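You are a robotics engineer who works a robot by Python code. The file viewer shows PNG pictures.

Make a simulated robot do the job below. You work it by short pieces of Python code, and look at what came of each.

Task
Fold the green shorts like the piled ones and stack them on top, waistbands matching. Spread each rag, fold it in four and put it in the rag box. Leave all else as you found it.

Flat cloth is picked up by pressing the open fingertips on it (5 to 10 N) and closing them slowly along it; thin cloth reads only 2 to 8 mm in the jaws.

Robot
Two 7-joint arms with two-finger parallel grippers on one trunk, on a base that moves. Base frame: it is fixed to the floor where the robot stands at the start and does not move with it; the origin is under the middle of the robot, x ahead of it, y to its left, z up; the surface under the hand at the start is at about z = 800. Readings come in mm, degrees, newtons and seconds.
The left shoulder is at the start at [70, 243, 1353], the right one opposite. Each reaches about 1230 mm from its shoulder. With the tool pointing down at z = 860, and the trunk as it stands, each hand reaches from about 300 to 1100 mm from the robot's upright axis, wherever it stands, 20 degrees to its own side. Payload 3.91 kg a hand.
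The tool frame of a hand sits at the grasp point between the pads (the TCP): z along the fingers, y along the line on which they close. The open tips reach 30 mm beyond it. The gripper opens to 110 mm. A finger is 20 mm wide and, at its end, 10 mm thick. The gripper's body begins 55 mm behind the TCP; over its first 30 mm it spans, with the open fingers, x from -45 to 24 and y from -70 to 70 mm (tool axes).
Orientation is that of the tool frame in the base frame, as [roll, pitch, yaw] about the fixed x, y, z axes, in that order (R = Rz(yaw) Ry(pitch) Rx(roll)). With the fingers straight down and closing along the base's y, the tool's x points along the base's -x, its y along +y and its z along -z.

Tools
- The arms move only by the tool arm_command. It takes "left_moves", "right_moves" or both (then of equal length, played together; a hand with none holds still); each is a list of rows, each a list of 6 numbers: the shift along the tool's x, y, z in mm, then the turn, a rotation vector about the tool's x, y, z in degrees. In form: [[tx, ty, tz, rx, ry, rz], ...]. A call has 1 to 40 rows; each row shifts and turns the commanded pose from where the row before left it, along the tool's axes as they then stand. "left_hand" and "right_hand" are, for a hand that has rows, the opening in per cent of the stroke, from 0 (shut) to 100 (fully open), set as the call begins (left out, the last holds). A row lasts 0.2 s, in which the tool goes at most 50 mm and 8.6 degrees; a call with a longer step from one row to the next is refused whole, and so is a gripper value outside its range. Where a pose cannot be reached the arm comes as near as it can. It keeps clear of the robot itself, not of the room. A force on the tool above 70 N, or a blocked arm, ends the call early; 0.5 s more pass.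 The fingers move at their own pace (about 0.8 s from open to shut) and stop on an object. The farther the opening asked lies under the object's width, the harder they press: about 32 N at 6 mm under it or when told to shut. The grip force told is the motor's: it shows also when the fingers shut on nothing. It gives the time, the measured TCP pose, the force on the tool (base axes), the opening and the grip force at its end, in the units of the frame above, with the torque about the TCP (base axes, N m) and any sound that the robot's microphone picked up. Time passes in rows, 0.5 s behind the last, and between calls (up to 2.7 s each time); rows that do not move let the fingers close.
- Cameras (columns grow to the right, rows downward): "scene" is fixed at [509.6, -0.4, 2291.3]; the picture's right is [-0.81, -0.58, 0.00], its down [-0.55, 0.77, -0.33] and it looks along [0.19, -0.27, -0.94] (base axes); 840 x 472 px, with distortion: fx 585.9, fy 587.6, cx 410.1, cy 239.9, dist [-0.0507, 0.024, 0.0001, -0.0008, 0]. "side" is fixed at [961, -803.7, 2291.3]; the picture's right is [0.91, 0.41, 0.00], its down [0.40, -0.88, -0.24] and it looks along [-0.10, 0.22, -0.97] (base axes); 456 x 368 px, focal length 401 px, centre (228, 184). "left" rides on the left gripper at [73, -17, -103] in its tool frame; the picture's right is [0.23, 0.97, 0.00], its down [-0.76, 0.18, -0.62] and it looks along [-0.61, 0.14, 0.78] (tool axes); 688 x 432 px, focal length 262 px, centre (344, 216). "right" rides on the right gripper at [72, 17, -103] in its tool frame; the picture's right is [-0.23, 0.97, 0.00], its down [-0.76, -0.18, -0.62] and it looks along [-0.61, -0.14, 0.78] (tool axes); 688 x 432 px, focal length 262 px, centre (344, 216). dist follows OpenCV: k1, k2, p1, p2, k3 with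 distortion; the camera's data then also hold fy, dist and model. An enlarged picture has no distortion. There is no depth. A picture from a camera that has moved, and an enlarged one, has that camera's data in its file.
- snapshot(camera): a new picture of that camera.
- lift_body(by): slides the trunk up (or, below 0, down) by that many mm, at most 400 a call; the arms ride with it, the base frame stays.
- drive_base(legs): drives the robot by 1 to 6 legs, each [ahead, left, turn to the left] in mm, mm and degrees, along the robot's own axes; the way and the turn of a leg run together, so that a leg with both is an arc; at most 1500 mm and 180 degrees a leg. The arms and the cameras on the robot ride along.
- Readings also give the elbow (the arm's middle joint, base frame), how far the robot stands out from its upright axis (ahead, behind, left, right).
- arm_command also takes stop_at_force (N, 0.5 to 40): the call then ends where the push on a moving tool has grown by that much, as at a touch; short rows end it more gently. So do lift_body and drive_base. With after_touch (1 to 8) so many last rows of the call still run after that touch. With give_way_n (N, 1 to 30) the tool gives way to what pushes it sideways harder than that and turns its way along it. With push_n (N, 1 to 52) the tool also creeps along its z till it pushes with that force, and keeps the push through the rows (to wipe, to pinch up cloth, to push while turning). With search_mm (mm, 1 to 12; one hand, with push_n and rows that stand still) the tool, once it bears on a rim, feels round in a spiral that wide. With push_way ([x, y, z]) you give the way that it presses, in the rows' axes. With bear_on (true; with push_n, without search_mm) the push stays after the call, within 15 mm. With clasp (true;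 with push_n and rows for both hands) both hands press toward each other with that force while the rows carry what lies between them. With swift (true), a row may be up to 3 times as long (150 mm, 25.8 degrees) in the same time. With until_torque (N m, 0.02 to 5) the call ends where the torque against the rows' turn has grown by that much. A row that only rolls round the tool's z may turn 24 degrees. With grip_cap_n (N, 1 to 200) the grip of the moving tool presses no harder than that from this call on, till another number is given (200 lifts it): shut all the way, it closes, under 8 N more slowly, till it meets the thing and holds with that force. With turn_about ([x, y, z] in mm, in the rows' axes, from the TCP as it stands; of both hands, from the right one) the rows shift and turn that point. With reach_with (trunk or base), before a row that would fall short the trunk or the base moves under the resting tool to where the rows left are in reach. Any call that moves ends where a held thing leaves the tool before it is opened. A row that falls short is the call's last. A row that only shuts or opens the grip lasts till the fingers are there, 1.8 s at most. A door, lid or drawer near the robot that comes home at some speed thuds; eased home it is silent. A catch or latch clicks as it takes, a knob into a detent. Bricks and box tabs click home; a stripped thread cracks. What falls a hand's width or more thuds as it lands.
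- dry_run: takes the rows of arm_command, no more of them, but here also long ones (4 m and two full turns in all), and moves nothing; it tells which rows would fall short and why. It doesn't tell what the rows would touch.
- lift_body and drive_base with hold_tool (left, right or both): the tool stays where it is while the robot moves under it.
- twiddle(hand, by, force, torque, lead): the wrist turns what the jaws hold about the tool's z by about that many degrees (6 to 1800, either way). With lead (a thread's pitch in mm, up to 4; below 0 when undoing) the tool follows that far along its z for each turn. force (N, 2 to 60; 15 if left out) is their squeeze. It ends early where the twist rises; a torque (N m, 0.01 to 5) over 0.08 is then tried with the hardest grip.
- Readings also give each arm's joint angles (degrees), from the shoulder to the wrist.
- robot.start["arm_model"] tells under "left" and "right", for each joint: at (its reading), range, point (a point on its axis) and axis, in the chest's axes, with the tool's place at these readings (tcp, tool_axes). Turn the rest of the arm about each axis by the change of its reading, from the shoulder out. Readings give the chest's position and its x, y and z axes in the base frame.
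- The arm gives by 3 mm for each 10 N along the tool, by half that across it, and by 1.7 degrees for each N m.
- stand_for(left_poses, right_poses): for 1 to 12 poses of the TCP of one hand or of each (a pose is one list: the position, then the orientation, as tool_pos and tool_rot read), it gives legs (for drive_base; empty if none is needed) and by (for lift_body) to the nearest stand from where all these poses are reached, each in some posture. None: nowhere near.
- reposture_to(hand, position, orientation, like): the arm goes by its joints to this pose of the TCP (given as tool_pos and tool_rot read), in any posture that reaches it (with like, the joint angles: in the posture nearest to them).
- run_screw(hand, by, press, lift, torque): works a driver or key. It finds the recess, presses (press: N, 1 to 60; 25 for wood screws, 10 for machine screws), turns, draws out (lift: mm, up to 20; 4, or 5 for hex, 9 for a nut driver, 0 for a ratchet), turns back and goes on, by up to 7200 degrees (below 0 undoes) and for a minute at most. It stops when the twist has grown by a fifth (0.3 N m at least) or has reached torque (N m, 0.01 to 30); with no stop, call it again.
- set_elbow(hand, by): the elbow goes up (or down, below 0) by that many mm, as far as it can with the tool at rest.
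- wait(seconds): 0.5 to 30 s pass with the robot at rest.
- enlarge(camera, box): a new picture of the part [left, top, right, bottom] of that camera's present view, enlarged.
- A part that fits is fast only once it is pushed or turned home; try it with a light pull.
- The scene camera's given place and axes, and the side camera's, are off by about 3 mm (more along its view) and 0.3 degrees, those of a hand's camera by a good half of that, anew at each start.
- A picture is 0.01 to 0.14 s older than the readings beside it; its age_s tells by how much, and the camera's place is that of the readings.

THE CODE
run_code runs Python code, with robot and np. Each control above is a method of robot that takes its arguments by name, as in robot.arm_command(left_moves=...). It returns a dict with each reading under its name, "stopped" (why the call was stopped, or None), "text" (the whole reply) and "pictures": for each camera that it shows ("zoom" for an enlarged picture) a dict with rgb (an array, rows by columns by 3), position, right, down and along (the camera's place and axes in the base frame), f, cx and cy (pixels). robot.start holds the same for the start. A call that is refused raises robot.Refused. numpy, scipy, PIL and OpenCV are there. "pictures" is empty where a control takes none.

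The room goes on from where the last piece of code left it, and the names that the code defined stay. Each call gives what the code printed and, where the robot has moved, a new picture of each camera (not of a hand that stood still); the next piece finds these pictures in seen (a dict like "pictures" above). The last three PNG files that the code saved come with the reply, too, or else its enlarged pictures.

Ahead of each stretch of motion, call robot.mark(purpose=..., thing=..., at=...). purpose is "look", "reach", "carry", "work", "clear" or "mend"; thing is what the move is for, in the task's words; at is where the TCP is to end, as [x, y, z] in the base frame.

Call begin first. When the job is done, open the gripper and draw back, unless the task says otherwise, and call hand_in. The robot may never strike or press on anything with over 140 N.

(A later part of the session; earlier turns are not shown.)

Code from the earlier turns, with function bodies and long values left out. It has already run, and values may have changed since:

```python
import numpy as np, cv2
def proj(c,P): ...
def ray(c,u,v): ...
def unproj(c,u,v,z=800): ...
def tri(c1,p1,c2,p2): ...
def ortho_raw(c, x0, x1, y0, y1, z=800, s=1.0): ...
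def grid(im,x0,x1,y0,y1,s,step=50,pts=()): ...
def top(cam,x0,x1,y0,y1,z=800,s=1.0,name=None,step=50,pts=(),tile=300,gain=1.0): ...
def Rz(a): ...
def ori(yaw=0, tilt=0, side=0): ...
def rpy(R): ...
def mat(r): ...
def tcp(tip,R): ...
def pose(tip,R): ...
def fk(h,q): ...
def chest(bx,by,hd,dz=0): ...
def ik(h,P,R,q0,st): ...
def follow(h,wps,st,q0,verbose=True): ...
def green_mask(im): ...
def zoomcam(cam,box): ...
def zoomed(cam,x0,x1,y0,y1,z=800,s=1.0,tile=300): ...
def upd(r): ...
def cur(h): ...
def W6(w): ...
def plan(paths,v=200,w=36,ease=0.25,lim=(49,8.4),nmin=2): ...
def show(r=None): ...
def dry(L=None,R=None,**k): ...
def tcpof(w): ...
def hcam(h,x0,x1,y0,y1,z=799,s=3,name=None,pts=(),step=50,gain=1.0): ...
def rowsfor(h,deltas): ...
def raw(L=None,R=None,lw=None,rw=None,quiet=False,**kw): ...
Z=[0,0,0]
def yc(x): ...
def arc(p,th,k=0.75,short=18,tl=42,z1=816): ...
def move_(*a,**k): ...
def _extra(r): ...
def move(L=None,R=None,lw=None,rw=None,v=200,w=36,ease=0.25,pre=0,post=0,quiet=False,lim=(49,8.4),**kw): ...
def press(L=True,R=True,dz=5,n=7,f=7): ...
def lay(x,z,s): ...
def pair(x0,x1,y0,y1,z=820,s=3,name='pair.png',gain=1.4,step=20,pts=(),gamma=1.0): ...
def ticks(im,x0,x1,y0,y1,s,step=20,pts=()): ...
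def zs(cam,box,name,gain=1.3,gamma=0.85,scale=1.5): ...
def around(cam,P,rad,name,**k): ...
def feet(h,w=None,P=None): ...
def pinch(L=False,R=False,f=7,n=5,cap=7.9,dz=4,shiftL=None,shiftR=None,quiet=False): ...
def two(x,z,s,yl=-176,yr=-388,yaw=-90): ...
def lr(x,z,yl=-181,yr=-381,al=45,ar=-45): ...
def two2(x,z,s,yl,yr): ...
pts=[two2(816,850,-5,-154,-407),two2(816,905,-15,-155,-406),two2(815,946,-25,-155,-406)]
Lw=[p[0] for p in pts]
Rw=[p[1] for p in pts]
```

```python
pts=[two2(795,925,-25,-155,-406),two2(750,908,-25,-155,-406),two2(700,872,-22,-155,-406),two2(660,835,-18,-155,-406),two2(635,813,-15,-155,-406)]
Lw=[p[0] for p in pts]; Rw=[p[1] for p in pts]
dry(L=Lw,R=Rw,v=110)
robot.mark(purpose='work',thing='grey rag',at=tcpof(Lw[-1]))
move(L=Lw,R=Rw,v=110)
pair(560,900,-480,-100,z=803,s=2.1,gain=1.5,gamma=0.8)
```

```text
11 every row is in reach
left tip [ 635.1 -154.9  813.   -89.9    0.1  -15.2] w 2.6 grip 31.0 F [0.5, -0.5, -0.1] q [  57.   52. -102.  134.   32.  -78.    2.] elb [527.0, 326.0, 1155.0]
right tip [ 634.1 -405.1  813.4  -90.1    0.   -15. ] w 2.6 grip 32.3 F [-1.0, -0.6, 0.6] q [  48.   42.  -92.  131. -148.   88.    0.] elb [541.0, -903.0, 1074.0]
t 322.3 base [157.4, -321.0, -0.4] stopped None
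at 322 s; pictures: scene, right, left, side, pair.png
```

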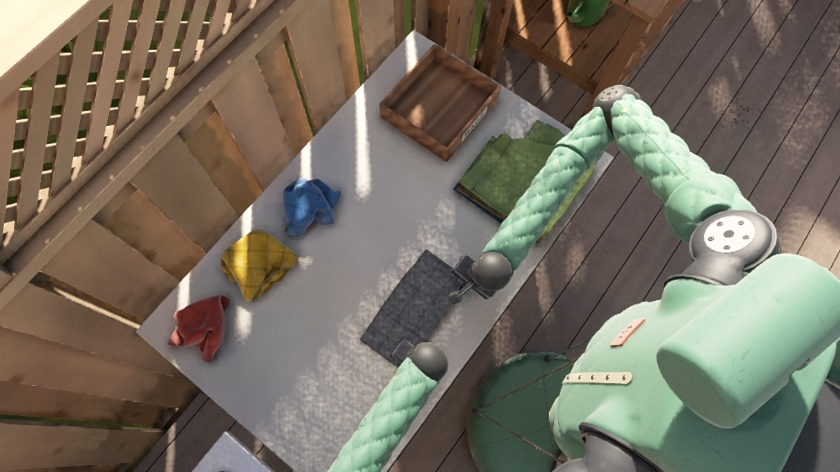

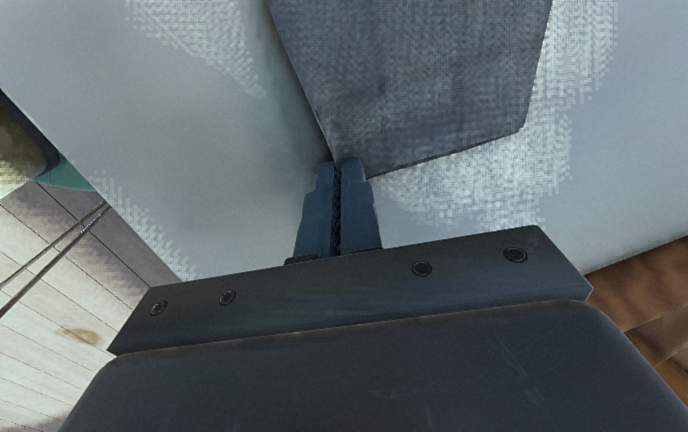

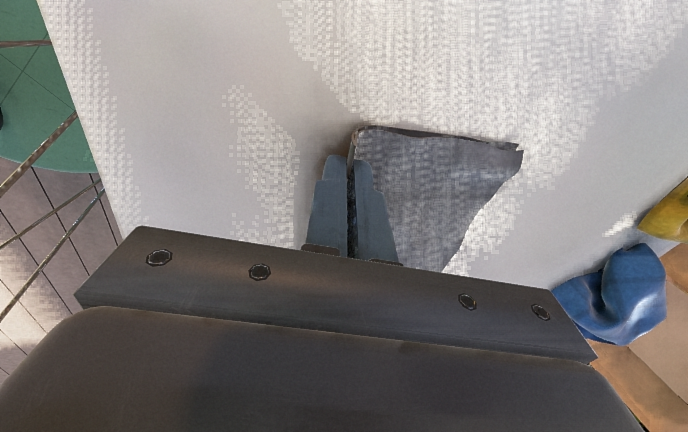

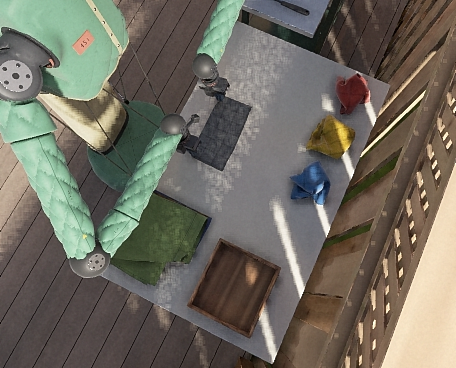

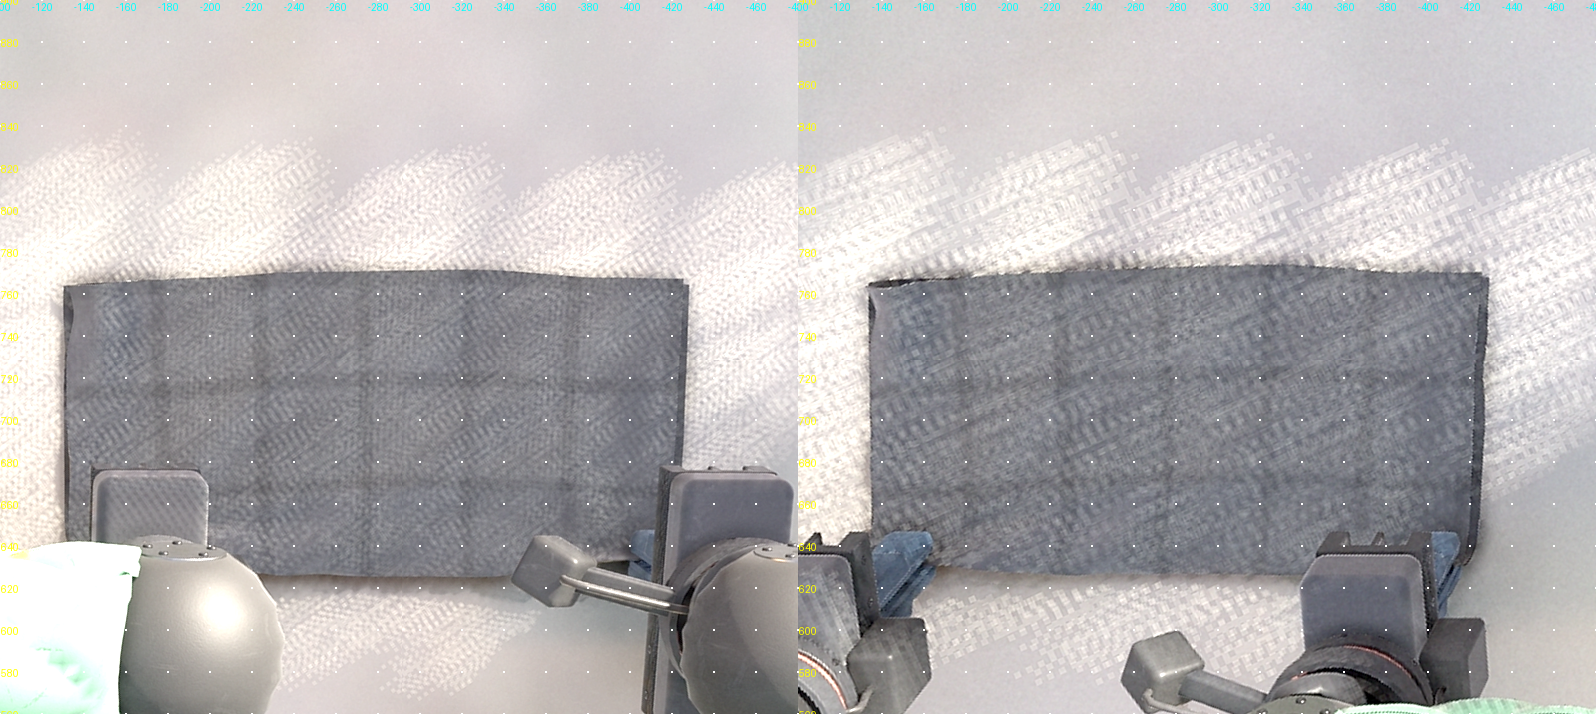

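```python
Lw=[[633,-155,817,-90,0,-15],[625,-150,855,-88,0,-10],[680,-90,900,-60,0,-3],[760,-20,930,-30,0,0]]
Rw=[[632,-406,817,-90,0,-15],[625,-404,855,-86,0,-10],[660,-350,880,-45,0,-3],[696,-290,870,-3,0,0]]
robot.mark(purpose='clear',thing='grey rag',at=tcpof(Rw[-1]))
move(L=Lw,R=Rw,lw=24,rw=24,pre=2,v=180,w=42)
pair(580,840,-460,-100,z=803,s=2.3,gain=1.5,gamma=0.8)
```

```text
left tip [760.7 -19.2 929.2 -30.    0.4   0.3] w 24.3 grip 0.0 F [0.0, -0.5, -0.3] q [ 65.  64. -85. 123.  71. -81.  30.] elb [479.0, 388.0, 1244.0]
right tip [ 696.  -289.7  870.    -3.     0.1    0.1] w 24.3 grip 0.0 F [-0.6, -0.8, 0.4] q [  68.   28.  -99.  119. -116.   83.  -83.] elb [683.0, -787.0, 1169.0]
t 326.7 base [157.4, -321.0, -0.4] stopped None
at 327 s; pictures: scene, right, left, side, pair.png
```

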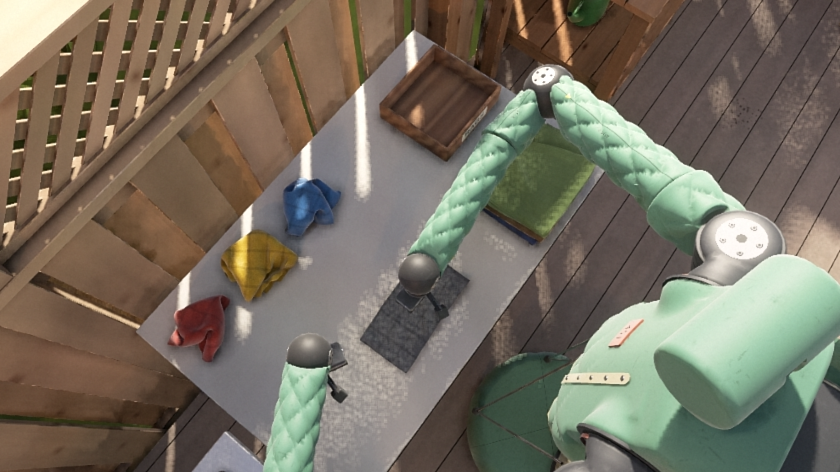

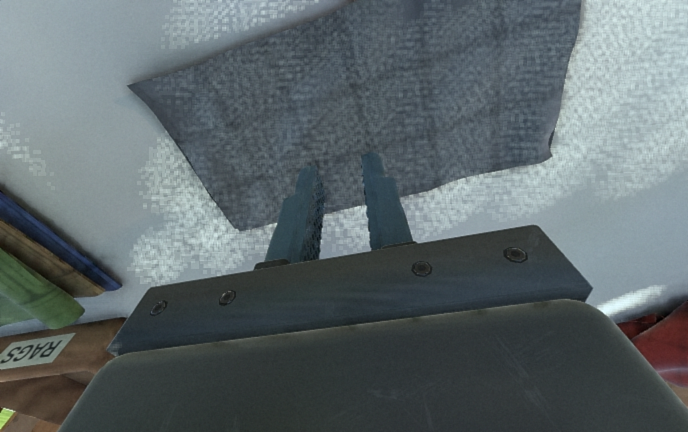

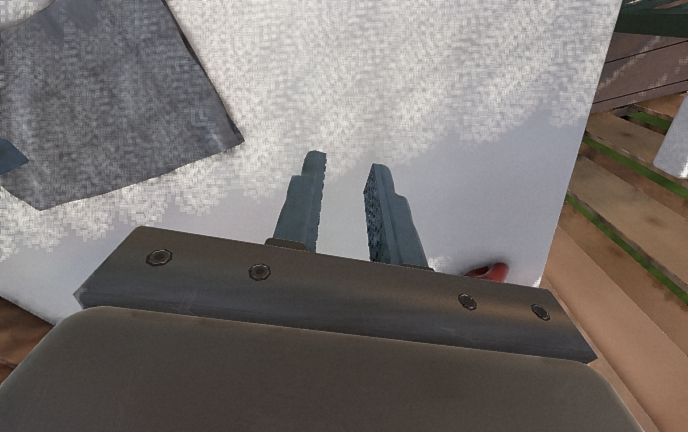

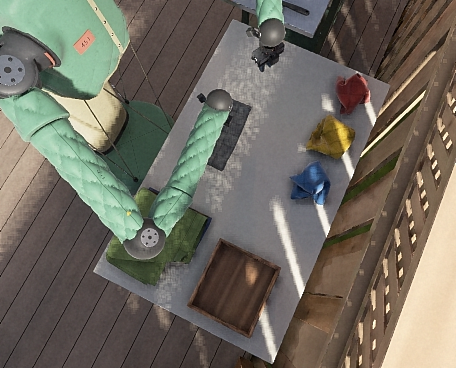

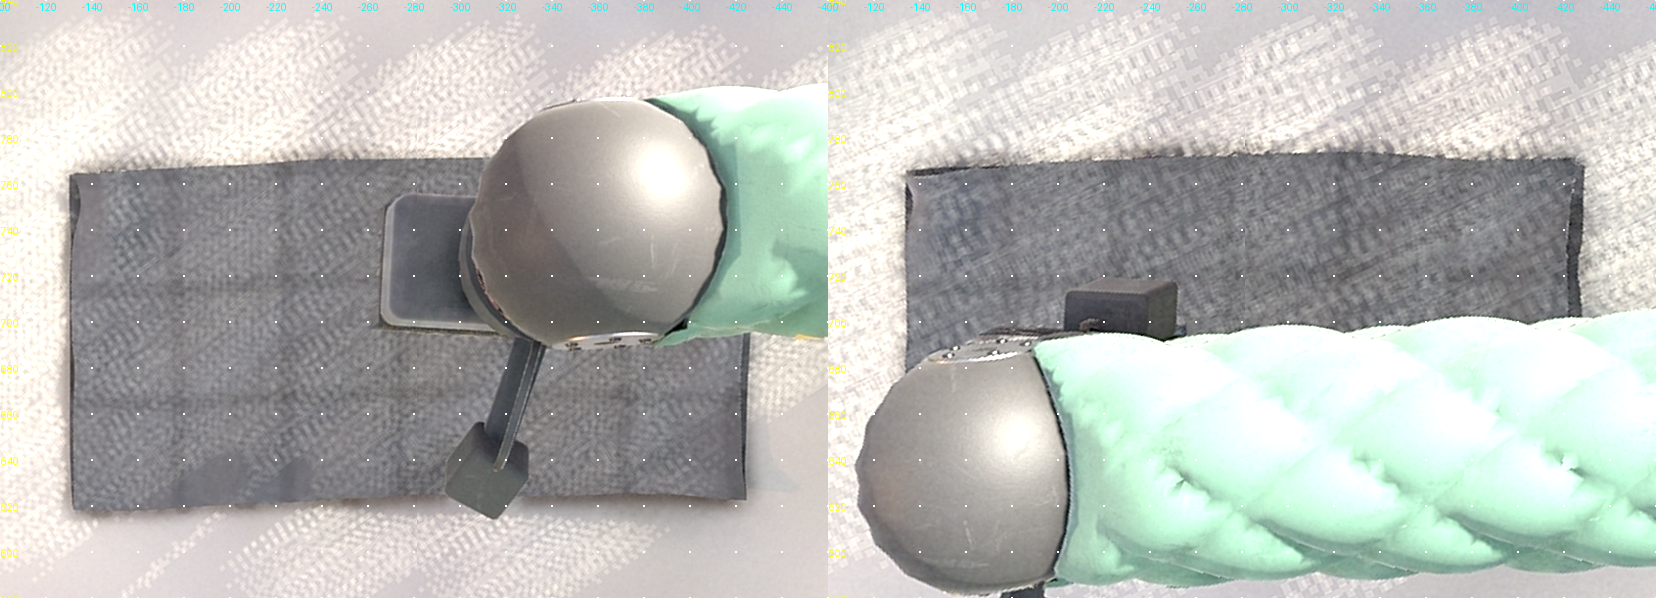

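```python
c=robot.snapshot(camera='right')['pictures']['right']
for uv in [(128,86),(237,230),(551,156),(576,40)]:
    print(uv,np.round(unproj(c,uv[0],uv[1],803),1))
hcam('right',600,800,-450,-110,z=803,s=3,step=20,gain=1.5);
```

```text
(128, 86) [ 623.4 -426.6  803. ]
(237, 230) [ 764.7 -424.   803. ]
(551, 156) [ 764.9 -131.4  803. ]
(576, 40) [ 681.6 -131.5  803. ]
at 327 s; pictures: h_right.png
```

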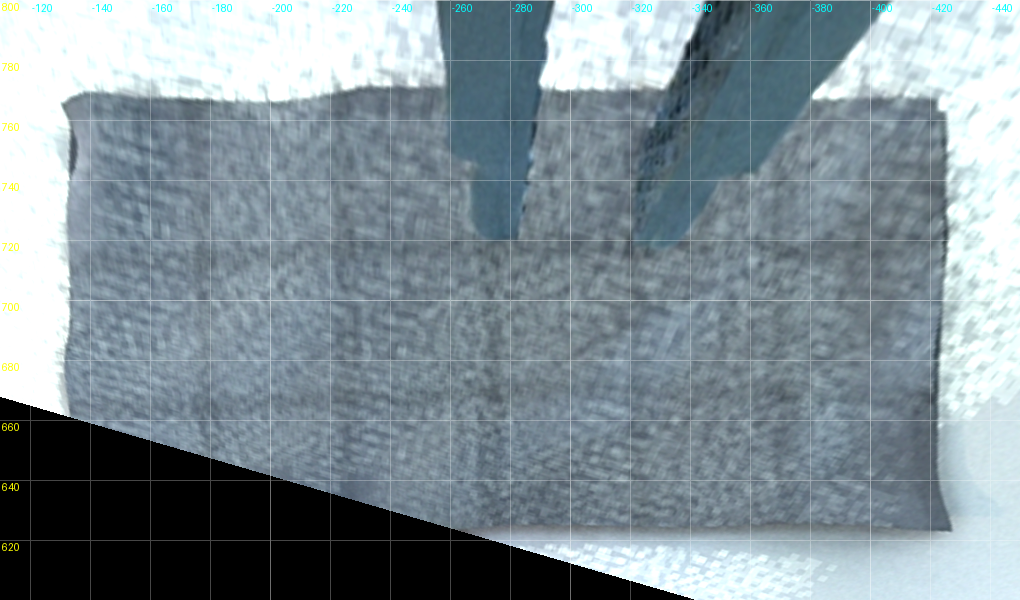

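```python
Rw=[[697,-280,835,0,0,0],[697,-278.3,811,0.4,0,0]]
robot.mark(purpose='reach',thing='grey rag',at=tcpof(Rw[-1]))
move(R=Rw,rw=56,v=100,quiet=True)
pinch(R=True,f=8,quiet=True)
raw(R=[Z,Z],rw=0,grip_cap_n=30)
Rw=[[697,-278.3,870,0.4,0,0]]
robot.mark(purpose='work',thing='grey rag',at=tcpof([697,-278,950,0,0,0]))
move(R=Rw,v=100)
c1=around('scene',[[697,-278,870],[620,-150,800],[770,-400,800]],40,'a.png',gain=1.6,gamma=0.75)
cl=zs('left',[0,0,240,260],'b.png',gain=1.6,gamma=0.8,scale=1.2)
```

```text
pressed [('right', np.float64(801.9), [0.0, -1.4, 9.5])]
left tip [760.6 -19.4 929.2 -30.    0.4   0.2] w 24.3 grip 0.0 F [0.2, -0.6, -0.2] q [ 65.  64. -85. 123.  71. -81.  30.] elb [480.0, 388.0, 1244.0]
right tip [ 697.7 -277.4  802.     0.5   -0.1   -0.5] w 9.9 grip 27.8 F [-1.3, 1.3, 9.0] q [  65.   26. -102.  113. -121.   79.  -88.] elb [677.0, -770.0, 1137.0]
t 334.2 base [157.4, -321.0, -0.4] stopped None
left tip [760.9 -19.5 929.2 -30.    0.4   0.2] w 24.3 grip 0.1 F [0.3, -0.6, -0.4] q [ 65.  64. -85. 123.  71. -81.  30.] elb [479.0, 388.0, 1244.0]
right tip [ 696.9 -278.9  867.2    0.4    0.1    0.3] w 7.7 grip 20.4 F [-0.6, -0.9, 0.1] q [  69.   27.  -99.  118. -116.   83.  -86.] elb [689.0, -775.0, 1169.0]
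t 335.6 base [157.4, -321.0, -0.4] stopped None
at 336 s; pictures: scene, right, side, a.png, b.png
```

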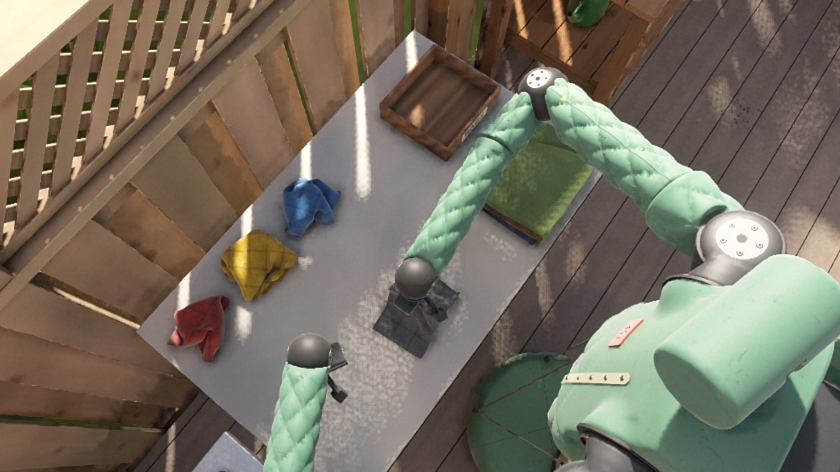

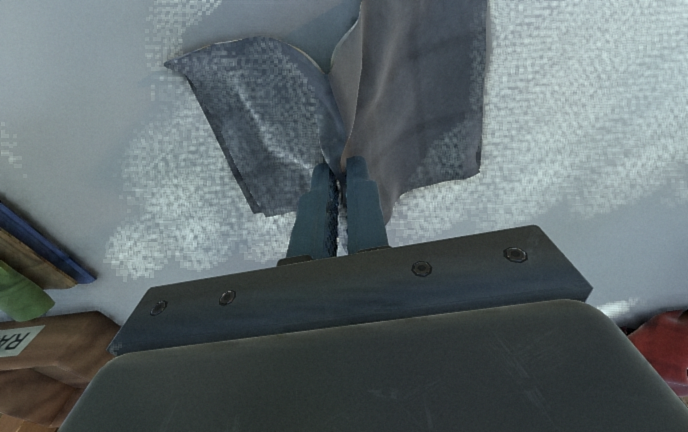

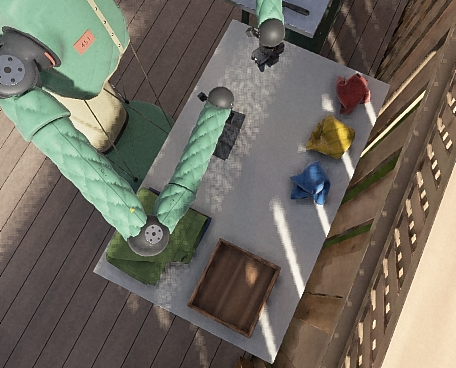

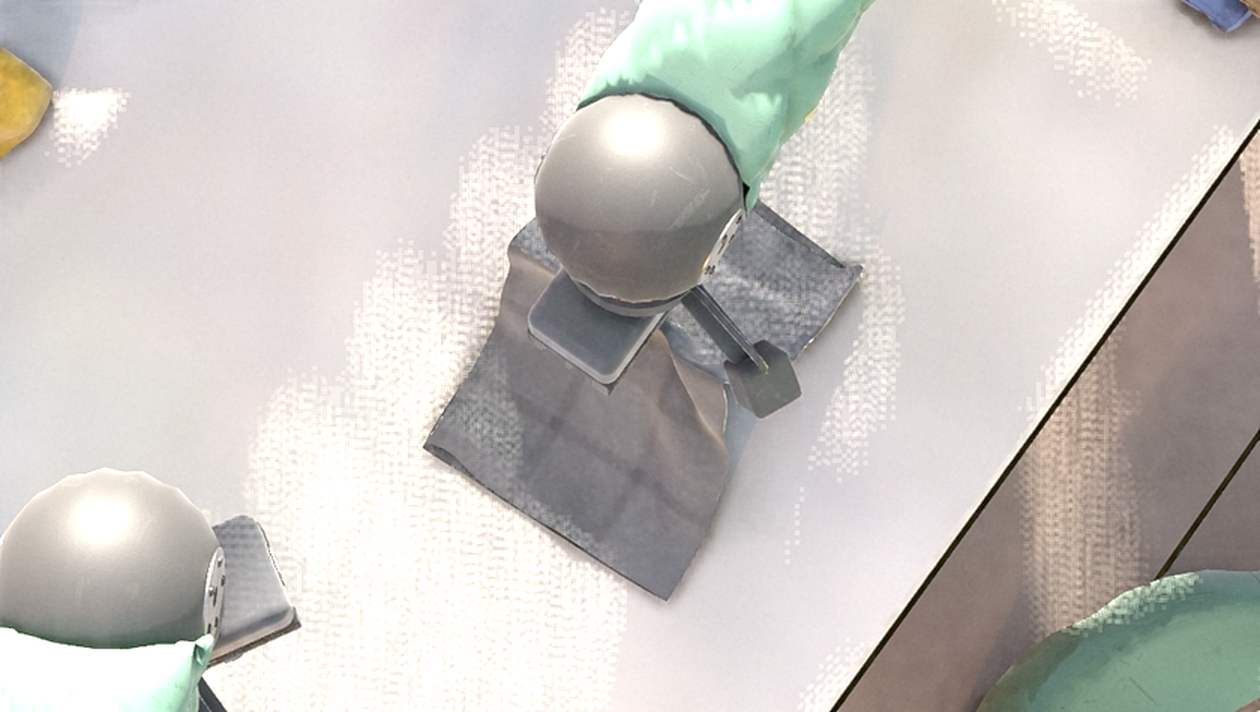

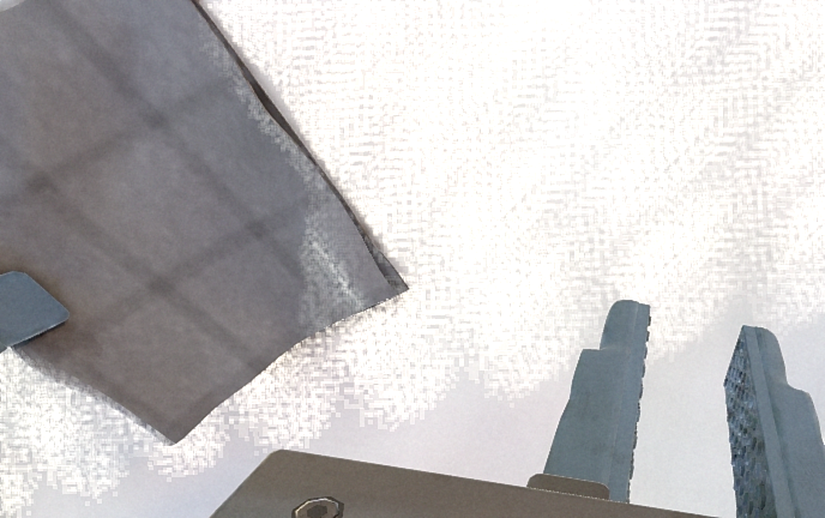

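```python
Rw=[[697,-278.3,925,0.4,0,0],[705,-283,965,0,0,0]]
move(R=Rw,v=110)
c1=around('scene',[[705,-283,965],[620,-250,830],[780,-310,830]],50,'a.png',gain=1.6,gamma=0.75)
cr=zs('right',[220,0,480,230],'b.png',gain=1.6,gamma=0.8,scale=1.3)
cl=zs('left',[0,0,240,260],'c.png',gain=1.6,gamma=0.8,scale=1.2)
```

```text
left tip [760.7 -19.3 929.2 -30.    0.4   0.2] w 24.3 grip 0.1 F [0.4, -0.6, -0.4] q [ 65.  64. -85. 123.  71. -81.  30.] elb [479.0, 388.0, 1244.0]
right tip [ 704.5 -283.1  964.4    0.    -0.3   -0. ] w 7.7 grip 20.2 F [-1.1, -0.6, 0.0] q [  74.   28.  -94.  122. -109.   88.  -85.] elb [702.0, -786.0, 1220.0]
t 337.4 base [157.4, -321.0, -0.4] stopped None
at 339 s; pictures: scene, right, side, a.png, b.png, c.png
```

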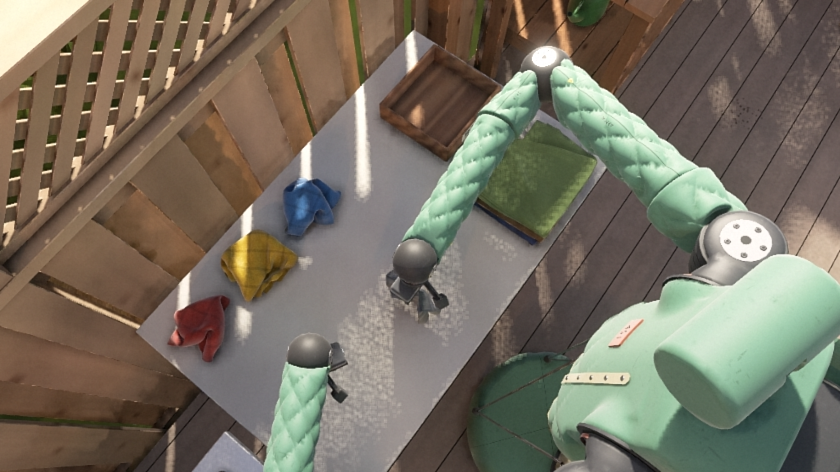

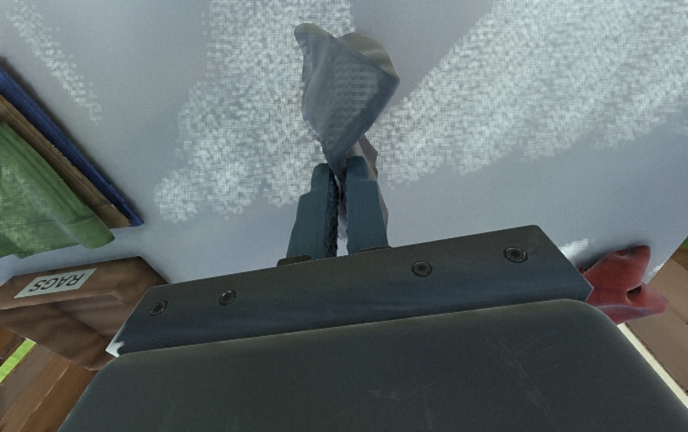

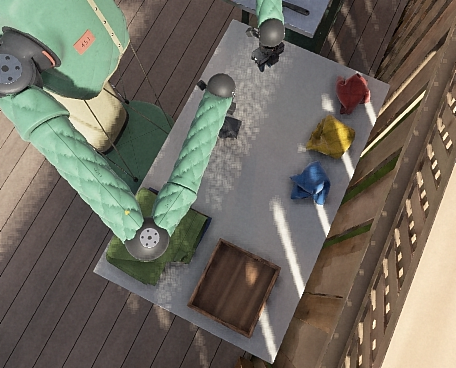

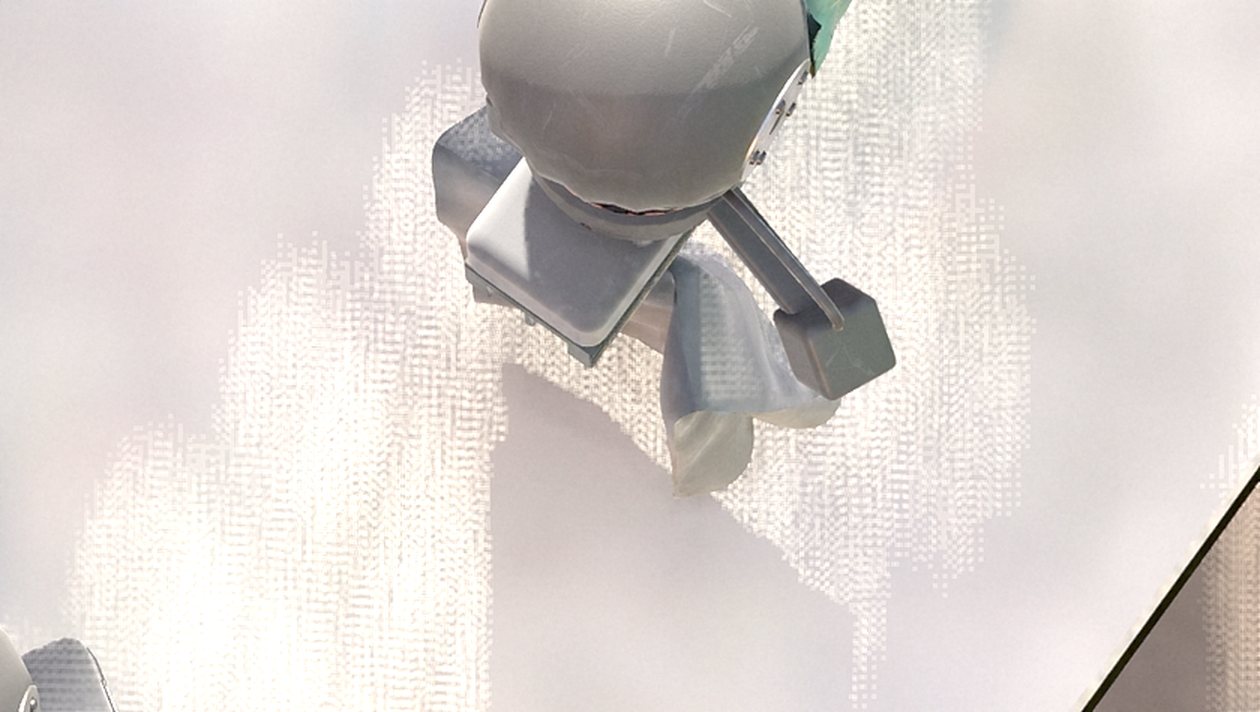

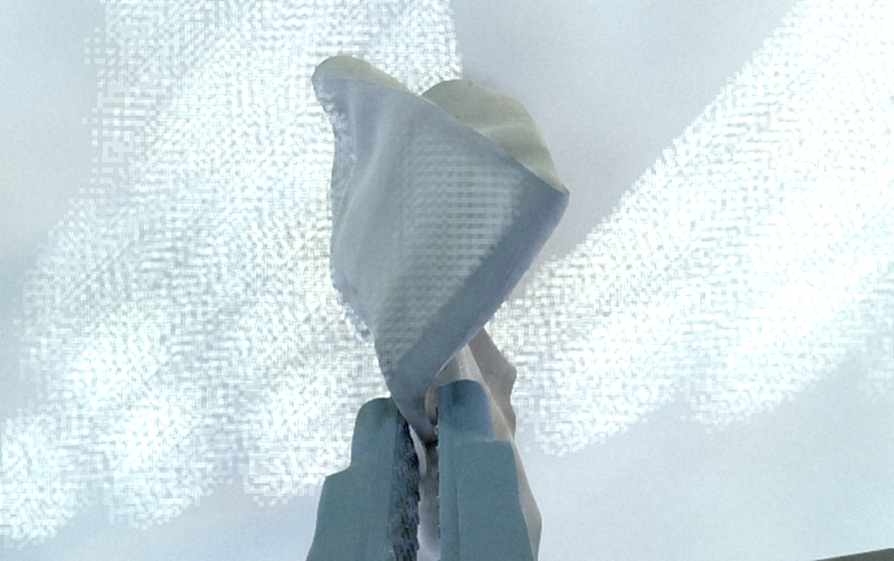

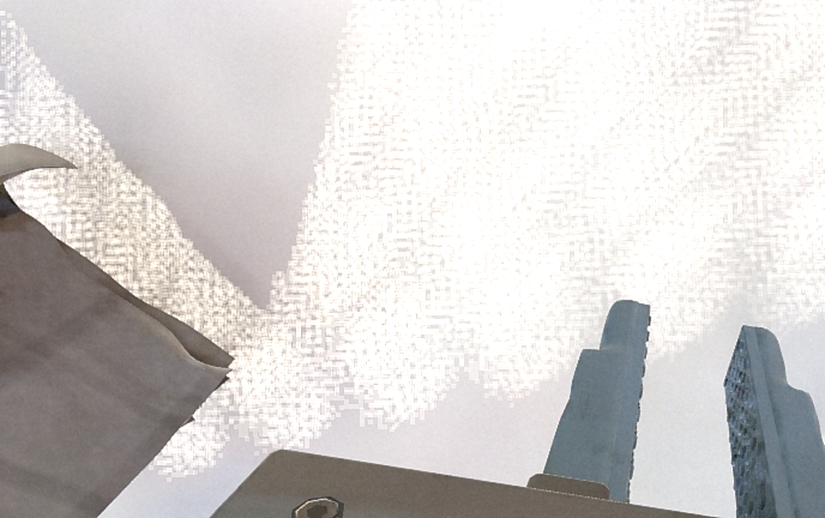

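```python
print('apex',tri(c1,(675,422),cr,(568,192)))
print('-y corner',tri(c1,(838,408),cr,(316,70)))
print('alt',tri(c1,(675,495),cr,(568,192)))
print('apex L',tri(c1,(675,422),cl,(76,167)), tri(cr,(568,192),cl,(76,167)))
print('far bottom',tri(c1,(477,298),cl,(232,360)))
c2=around('side',[[705,-283,965],[620,-250,830],[780,-310,830]],50,'a.png',gain=1.6,gamma=0.75)
cl2=zs('left',[0,40,110,200],'c.png',gain=1.8,gamma=0.8,scale=1.6)
```

```text
apex (array([ 663.69, -247.1 ,  960.63]), np.float64(0.5733122960437322))
-y corner (array([ 637.04, -309.98,  819.56]), np.float64(0.7808353787842377))
alt (array([ 662.97, -238.39,  924.87]), np.float64(18.93601563241976))
apex L (array([ 670.4 , -271.51,  812.68]), np.float64(21.110973454353907)) (array([ 676.69, -228.59,  853.89]), np.float64(24.524864146277064))
far bottom (array([ 758.07, -268.11,  823.53]), np.float64(6.126064786323636))
at 339 s; pictures: a.png, c.png
```

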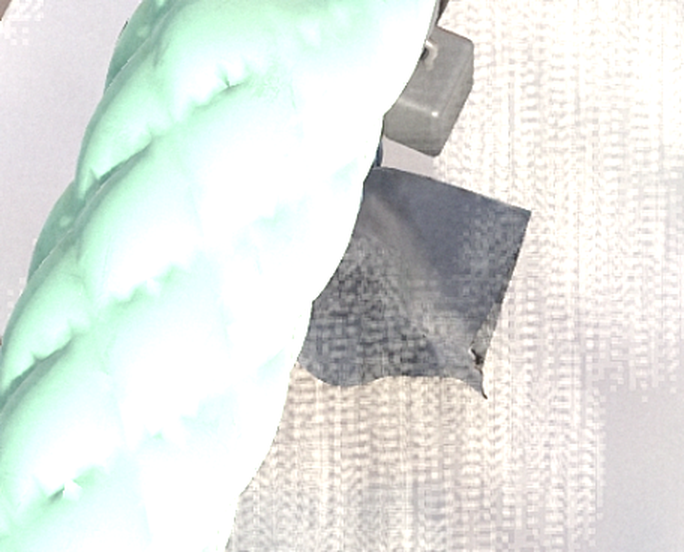

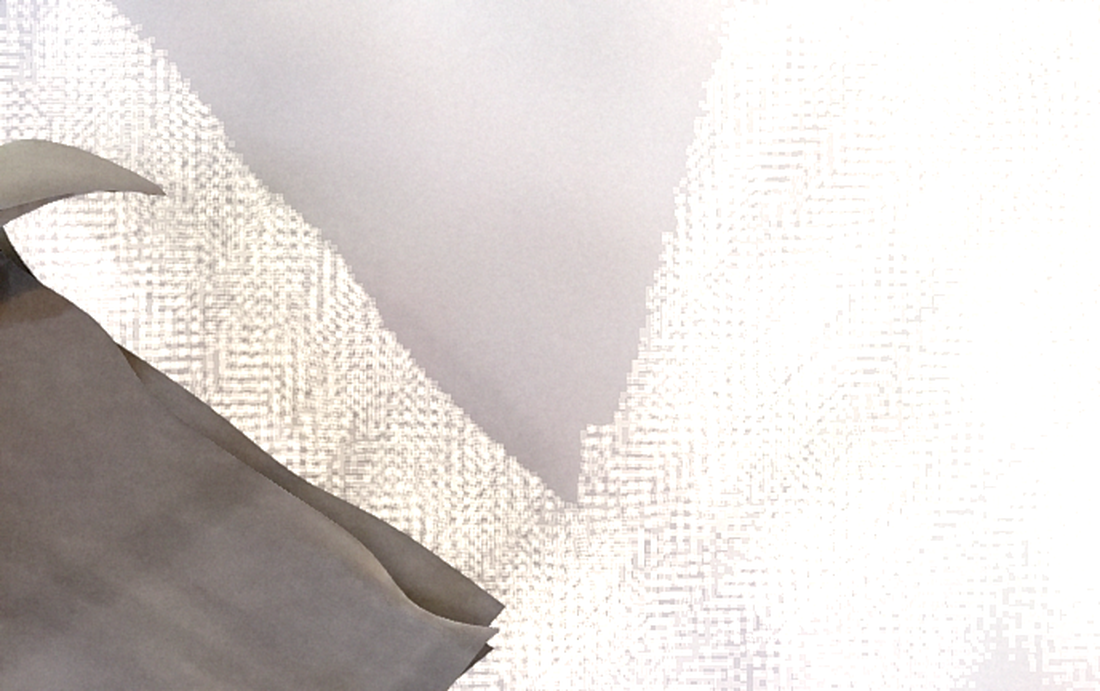

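```python
Rw=[[830,-440,978,0,0,-5],[965,-590,972,-1,0,-15],[1002,-690,928,-1.6,0,-22],[1002,-755,890,-1.6,0,-22],[1001,-820,852,-1.6,0,-16],[1000,-865,832,-1.6,0,-8],[1000,-884,824,-1.6,0,-4]]
dry(R=Rw,v=140)
robot.mark(purpose='carry',thing='grey rag',at=tcpof(Rw[-1]))
move(R=Rw,v=140)
pair(850,1130,-950,-650,z=812,s=2.6,gain=1.7,gamma=0.75)
```

```text
27 every row is in reach
left tip [760.1 -20.9 929.8 -30.    0.4   0.1] w 24.3 grip 0.0 F [0.6, -0.3, -0.3] q [ 65.  64. -85. 123.  71. -81.  30.] elb [478.0, 389.0, 1244.0]
right tip [ 998.8 -886.2  823.4   -1.7    0.1   -4.3] w 3.8 grip 8.3 F [-0.9, 0.2, 2.4] q [  67.   56.  -88.   71.  -93.   68. -164.] elb [531.0, -994.0, 1228.0]
t 345.2 base [157.4, -321.0, -0.4] stopped None
at 345 s; pictures: scene, right, side, pair.png
```

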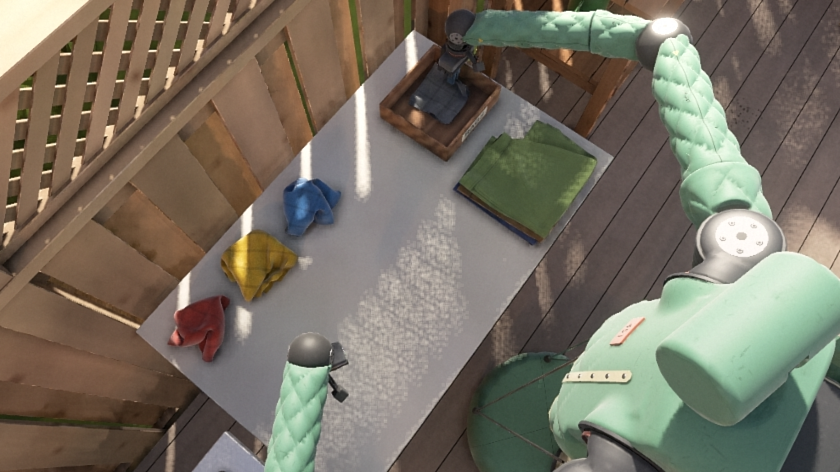

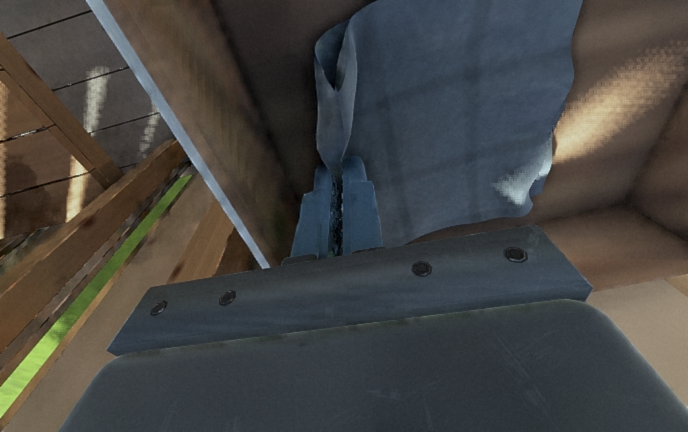

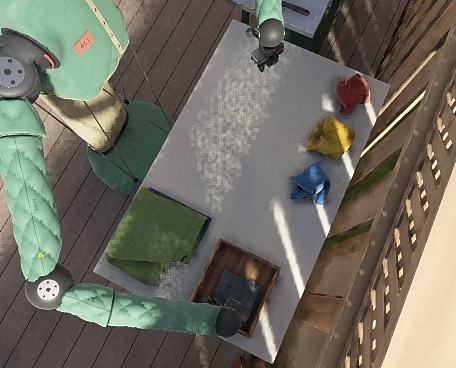

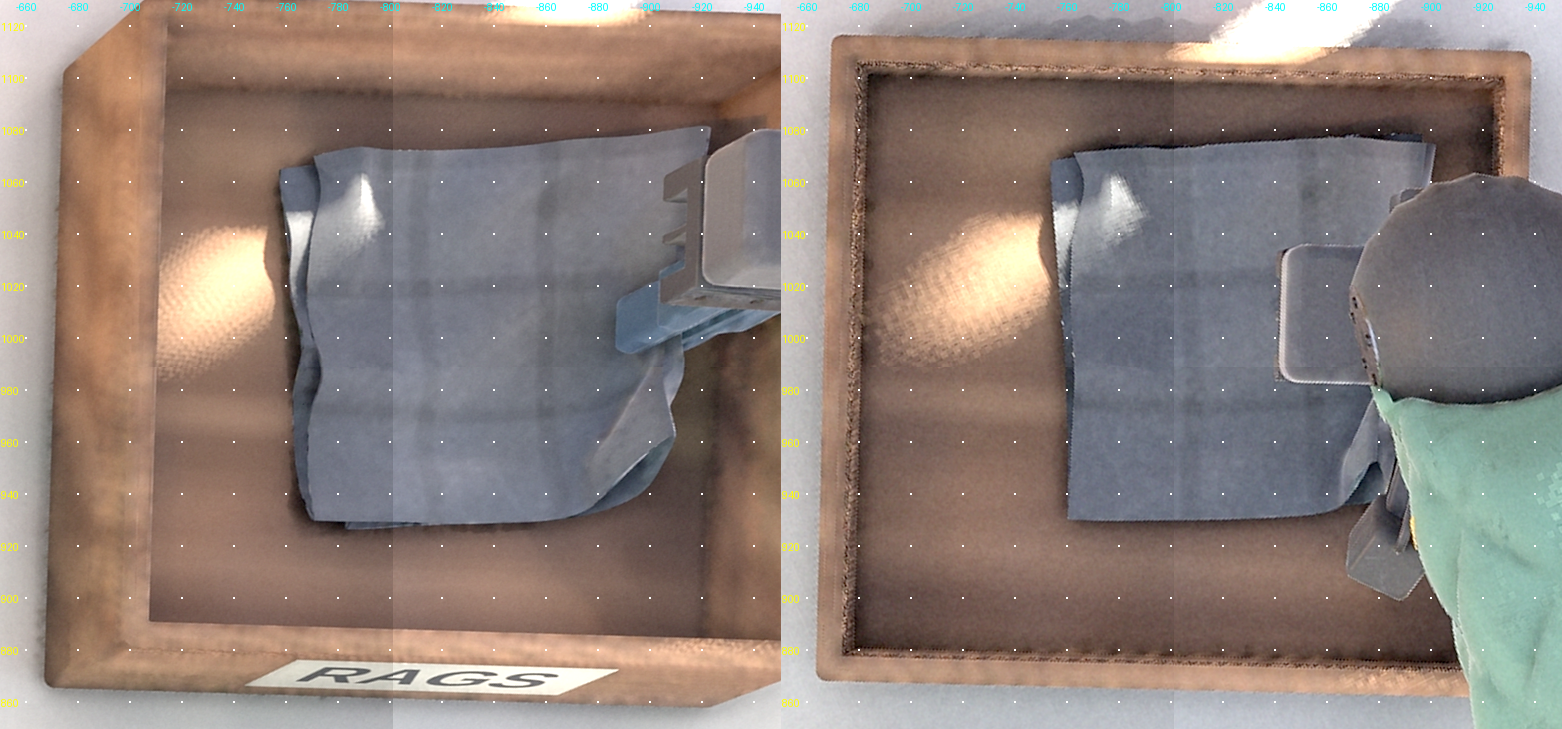

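```python
Rw=[[999,-886,828,-1.6,0,-4],[999,-886,880,-3,0,-2],[985,-830,935,-10,0,0],[960,-640,960,-25,0,0]]
robot.mark(purpose='clear',thing='grey rag',at=tcpof(Rw[-1]))
move(R=Rw,rw=22,pre=3,v=170)
pair(850,1130,-950,-650,z=815,s=2.6,gain=1.7,gamma=0.75)
```

```text
left tip [760.5 -20.4 929.4 -30.    0.4   0.2] w 24.3 grip 0.0 F [0.5, -0.4, -0.3] q [ 65.  64. -85. 123.  71. -81.  30.] elb [478.0, 389.0, 1244.0]
right tip [ 959.4 -637.9  958.   -25.1   -0.1    0.6] w 21.8 grip 0.0 F [-0.9, -0.6, 0.7] q [  75.   51.  -88.   97. -101.   82. -109.] elb [580.0, -965.0, 1264.0]
t 348.7 base [157.4, -321.0, -0.4] stopped None
at 349 s; pictures: scene, right, side, pair.png
```

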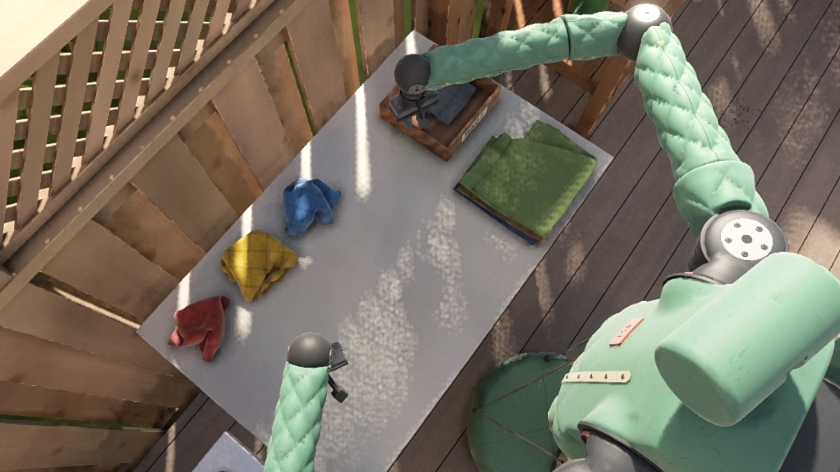

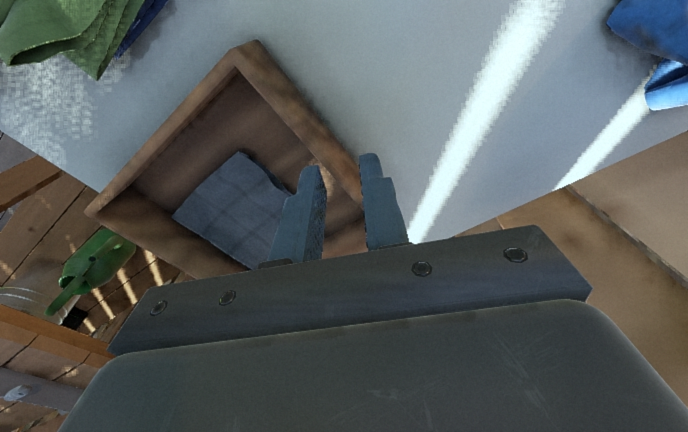

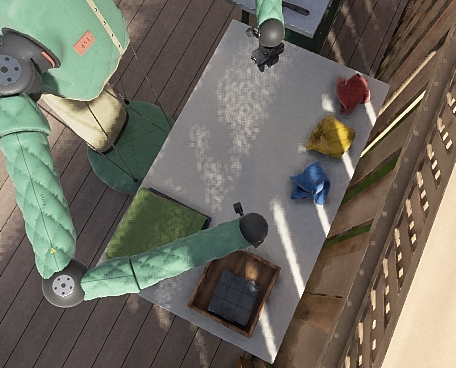

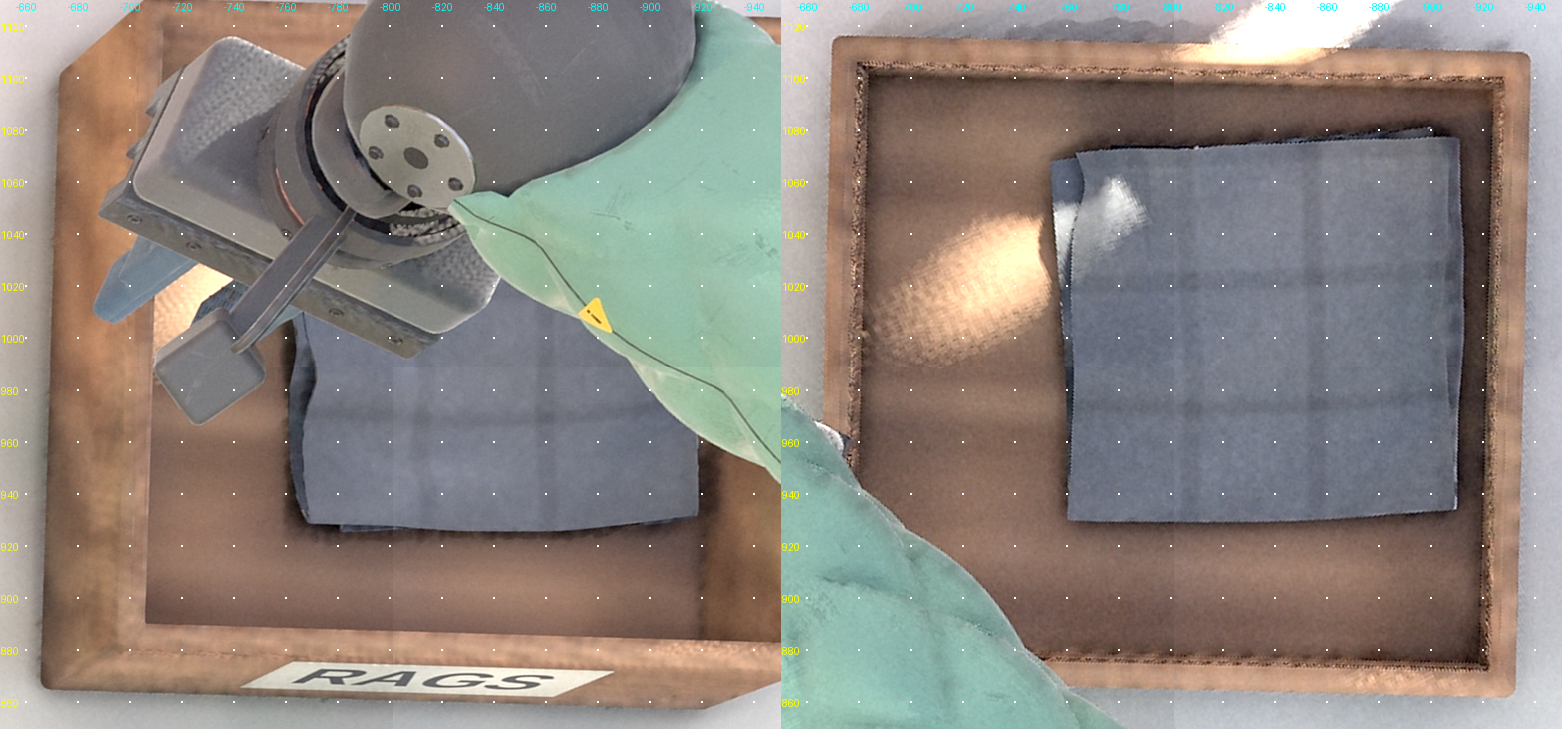

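```python
pair(980,1210,-450,-210,z=802,s=3.4,gain=1.5,gamma=0.8)
cr=zs('right',[560,0,688,130],'b.png',gain=1.6,gamma=0.8,scale=1.5)
cl=zs('left',[0,0,688,432],'c.png',gain=1.3,gamma=0.9,scale=1.0)
```

```text
at 349 s; pictures: pair.png, b.png, c.png
```

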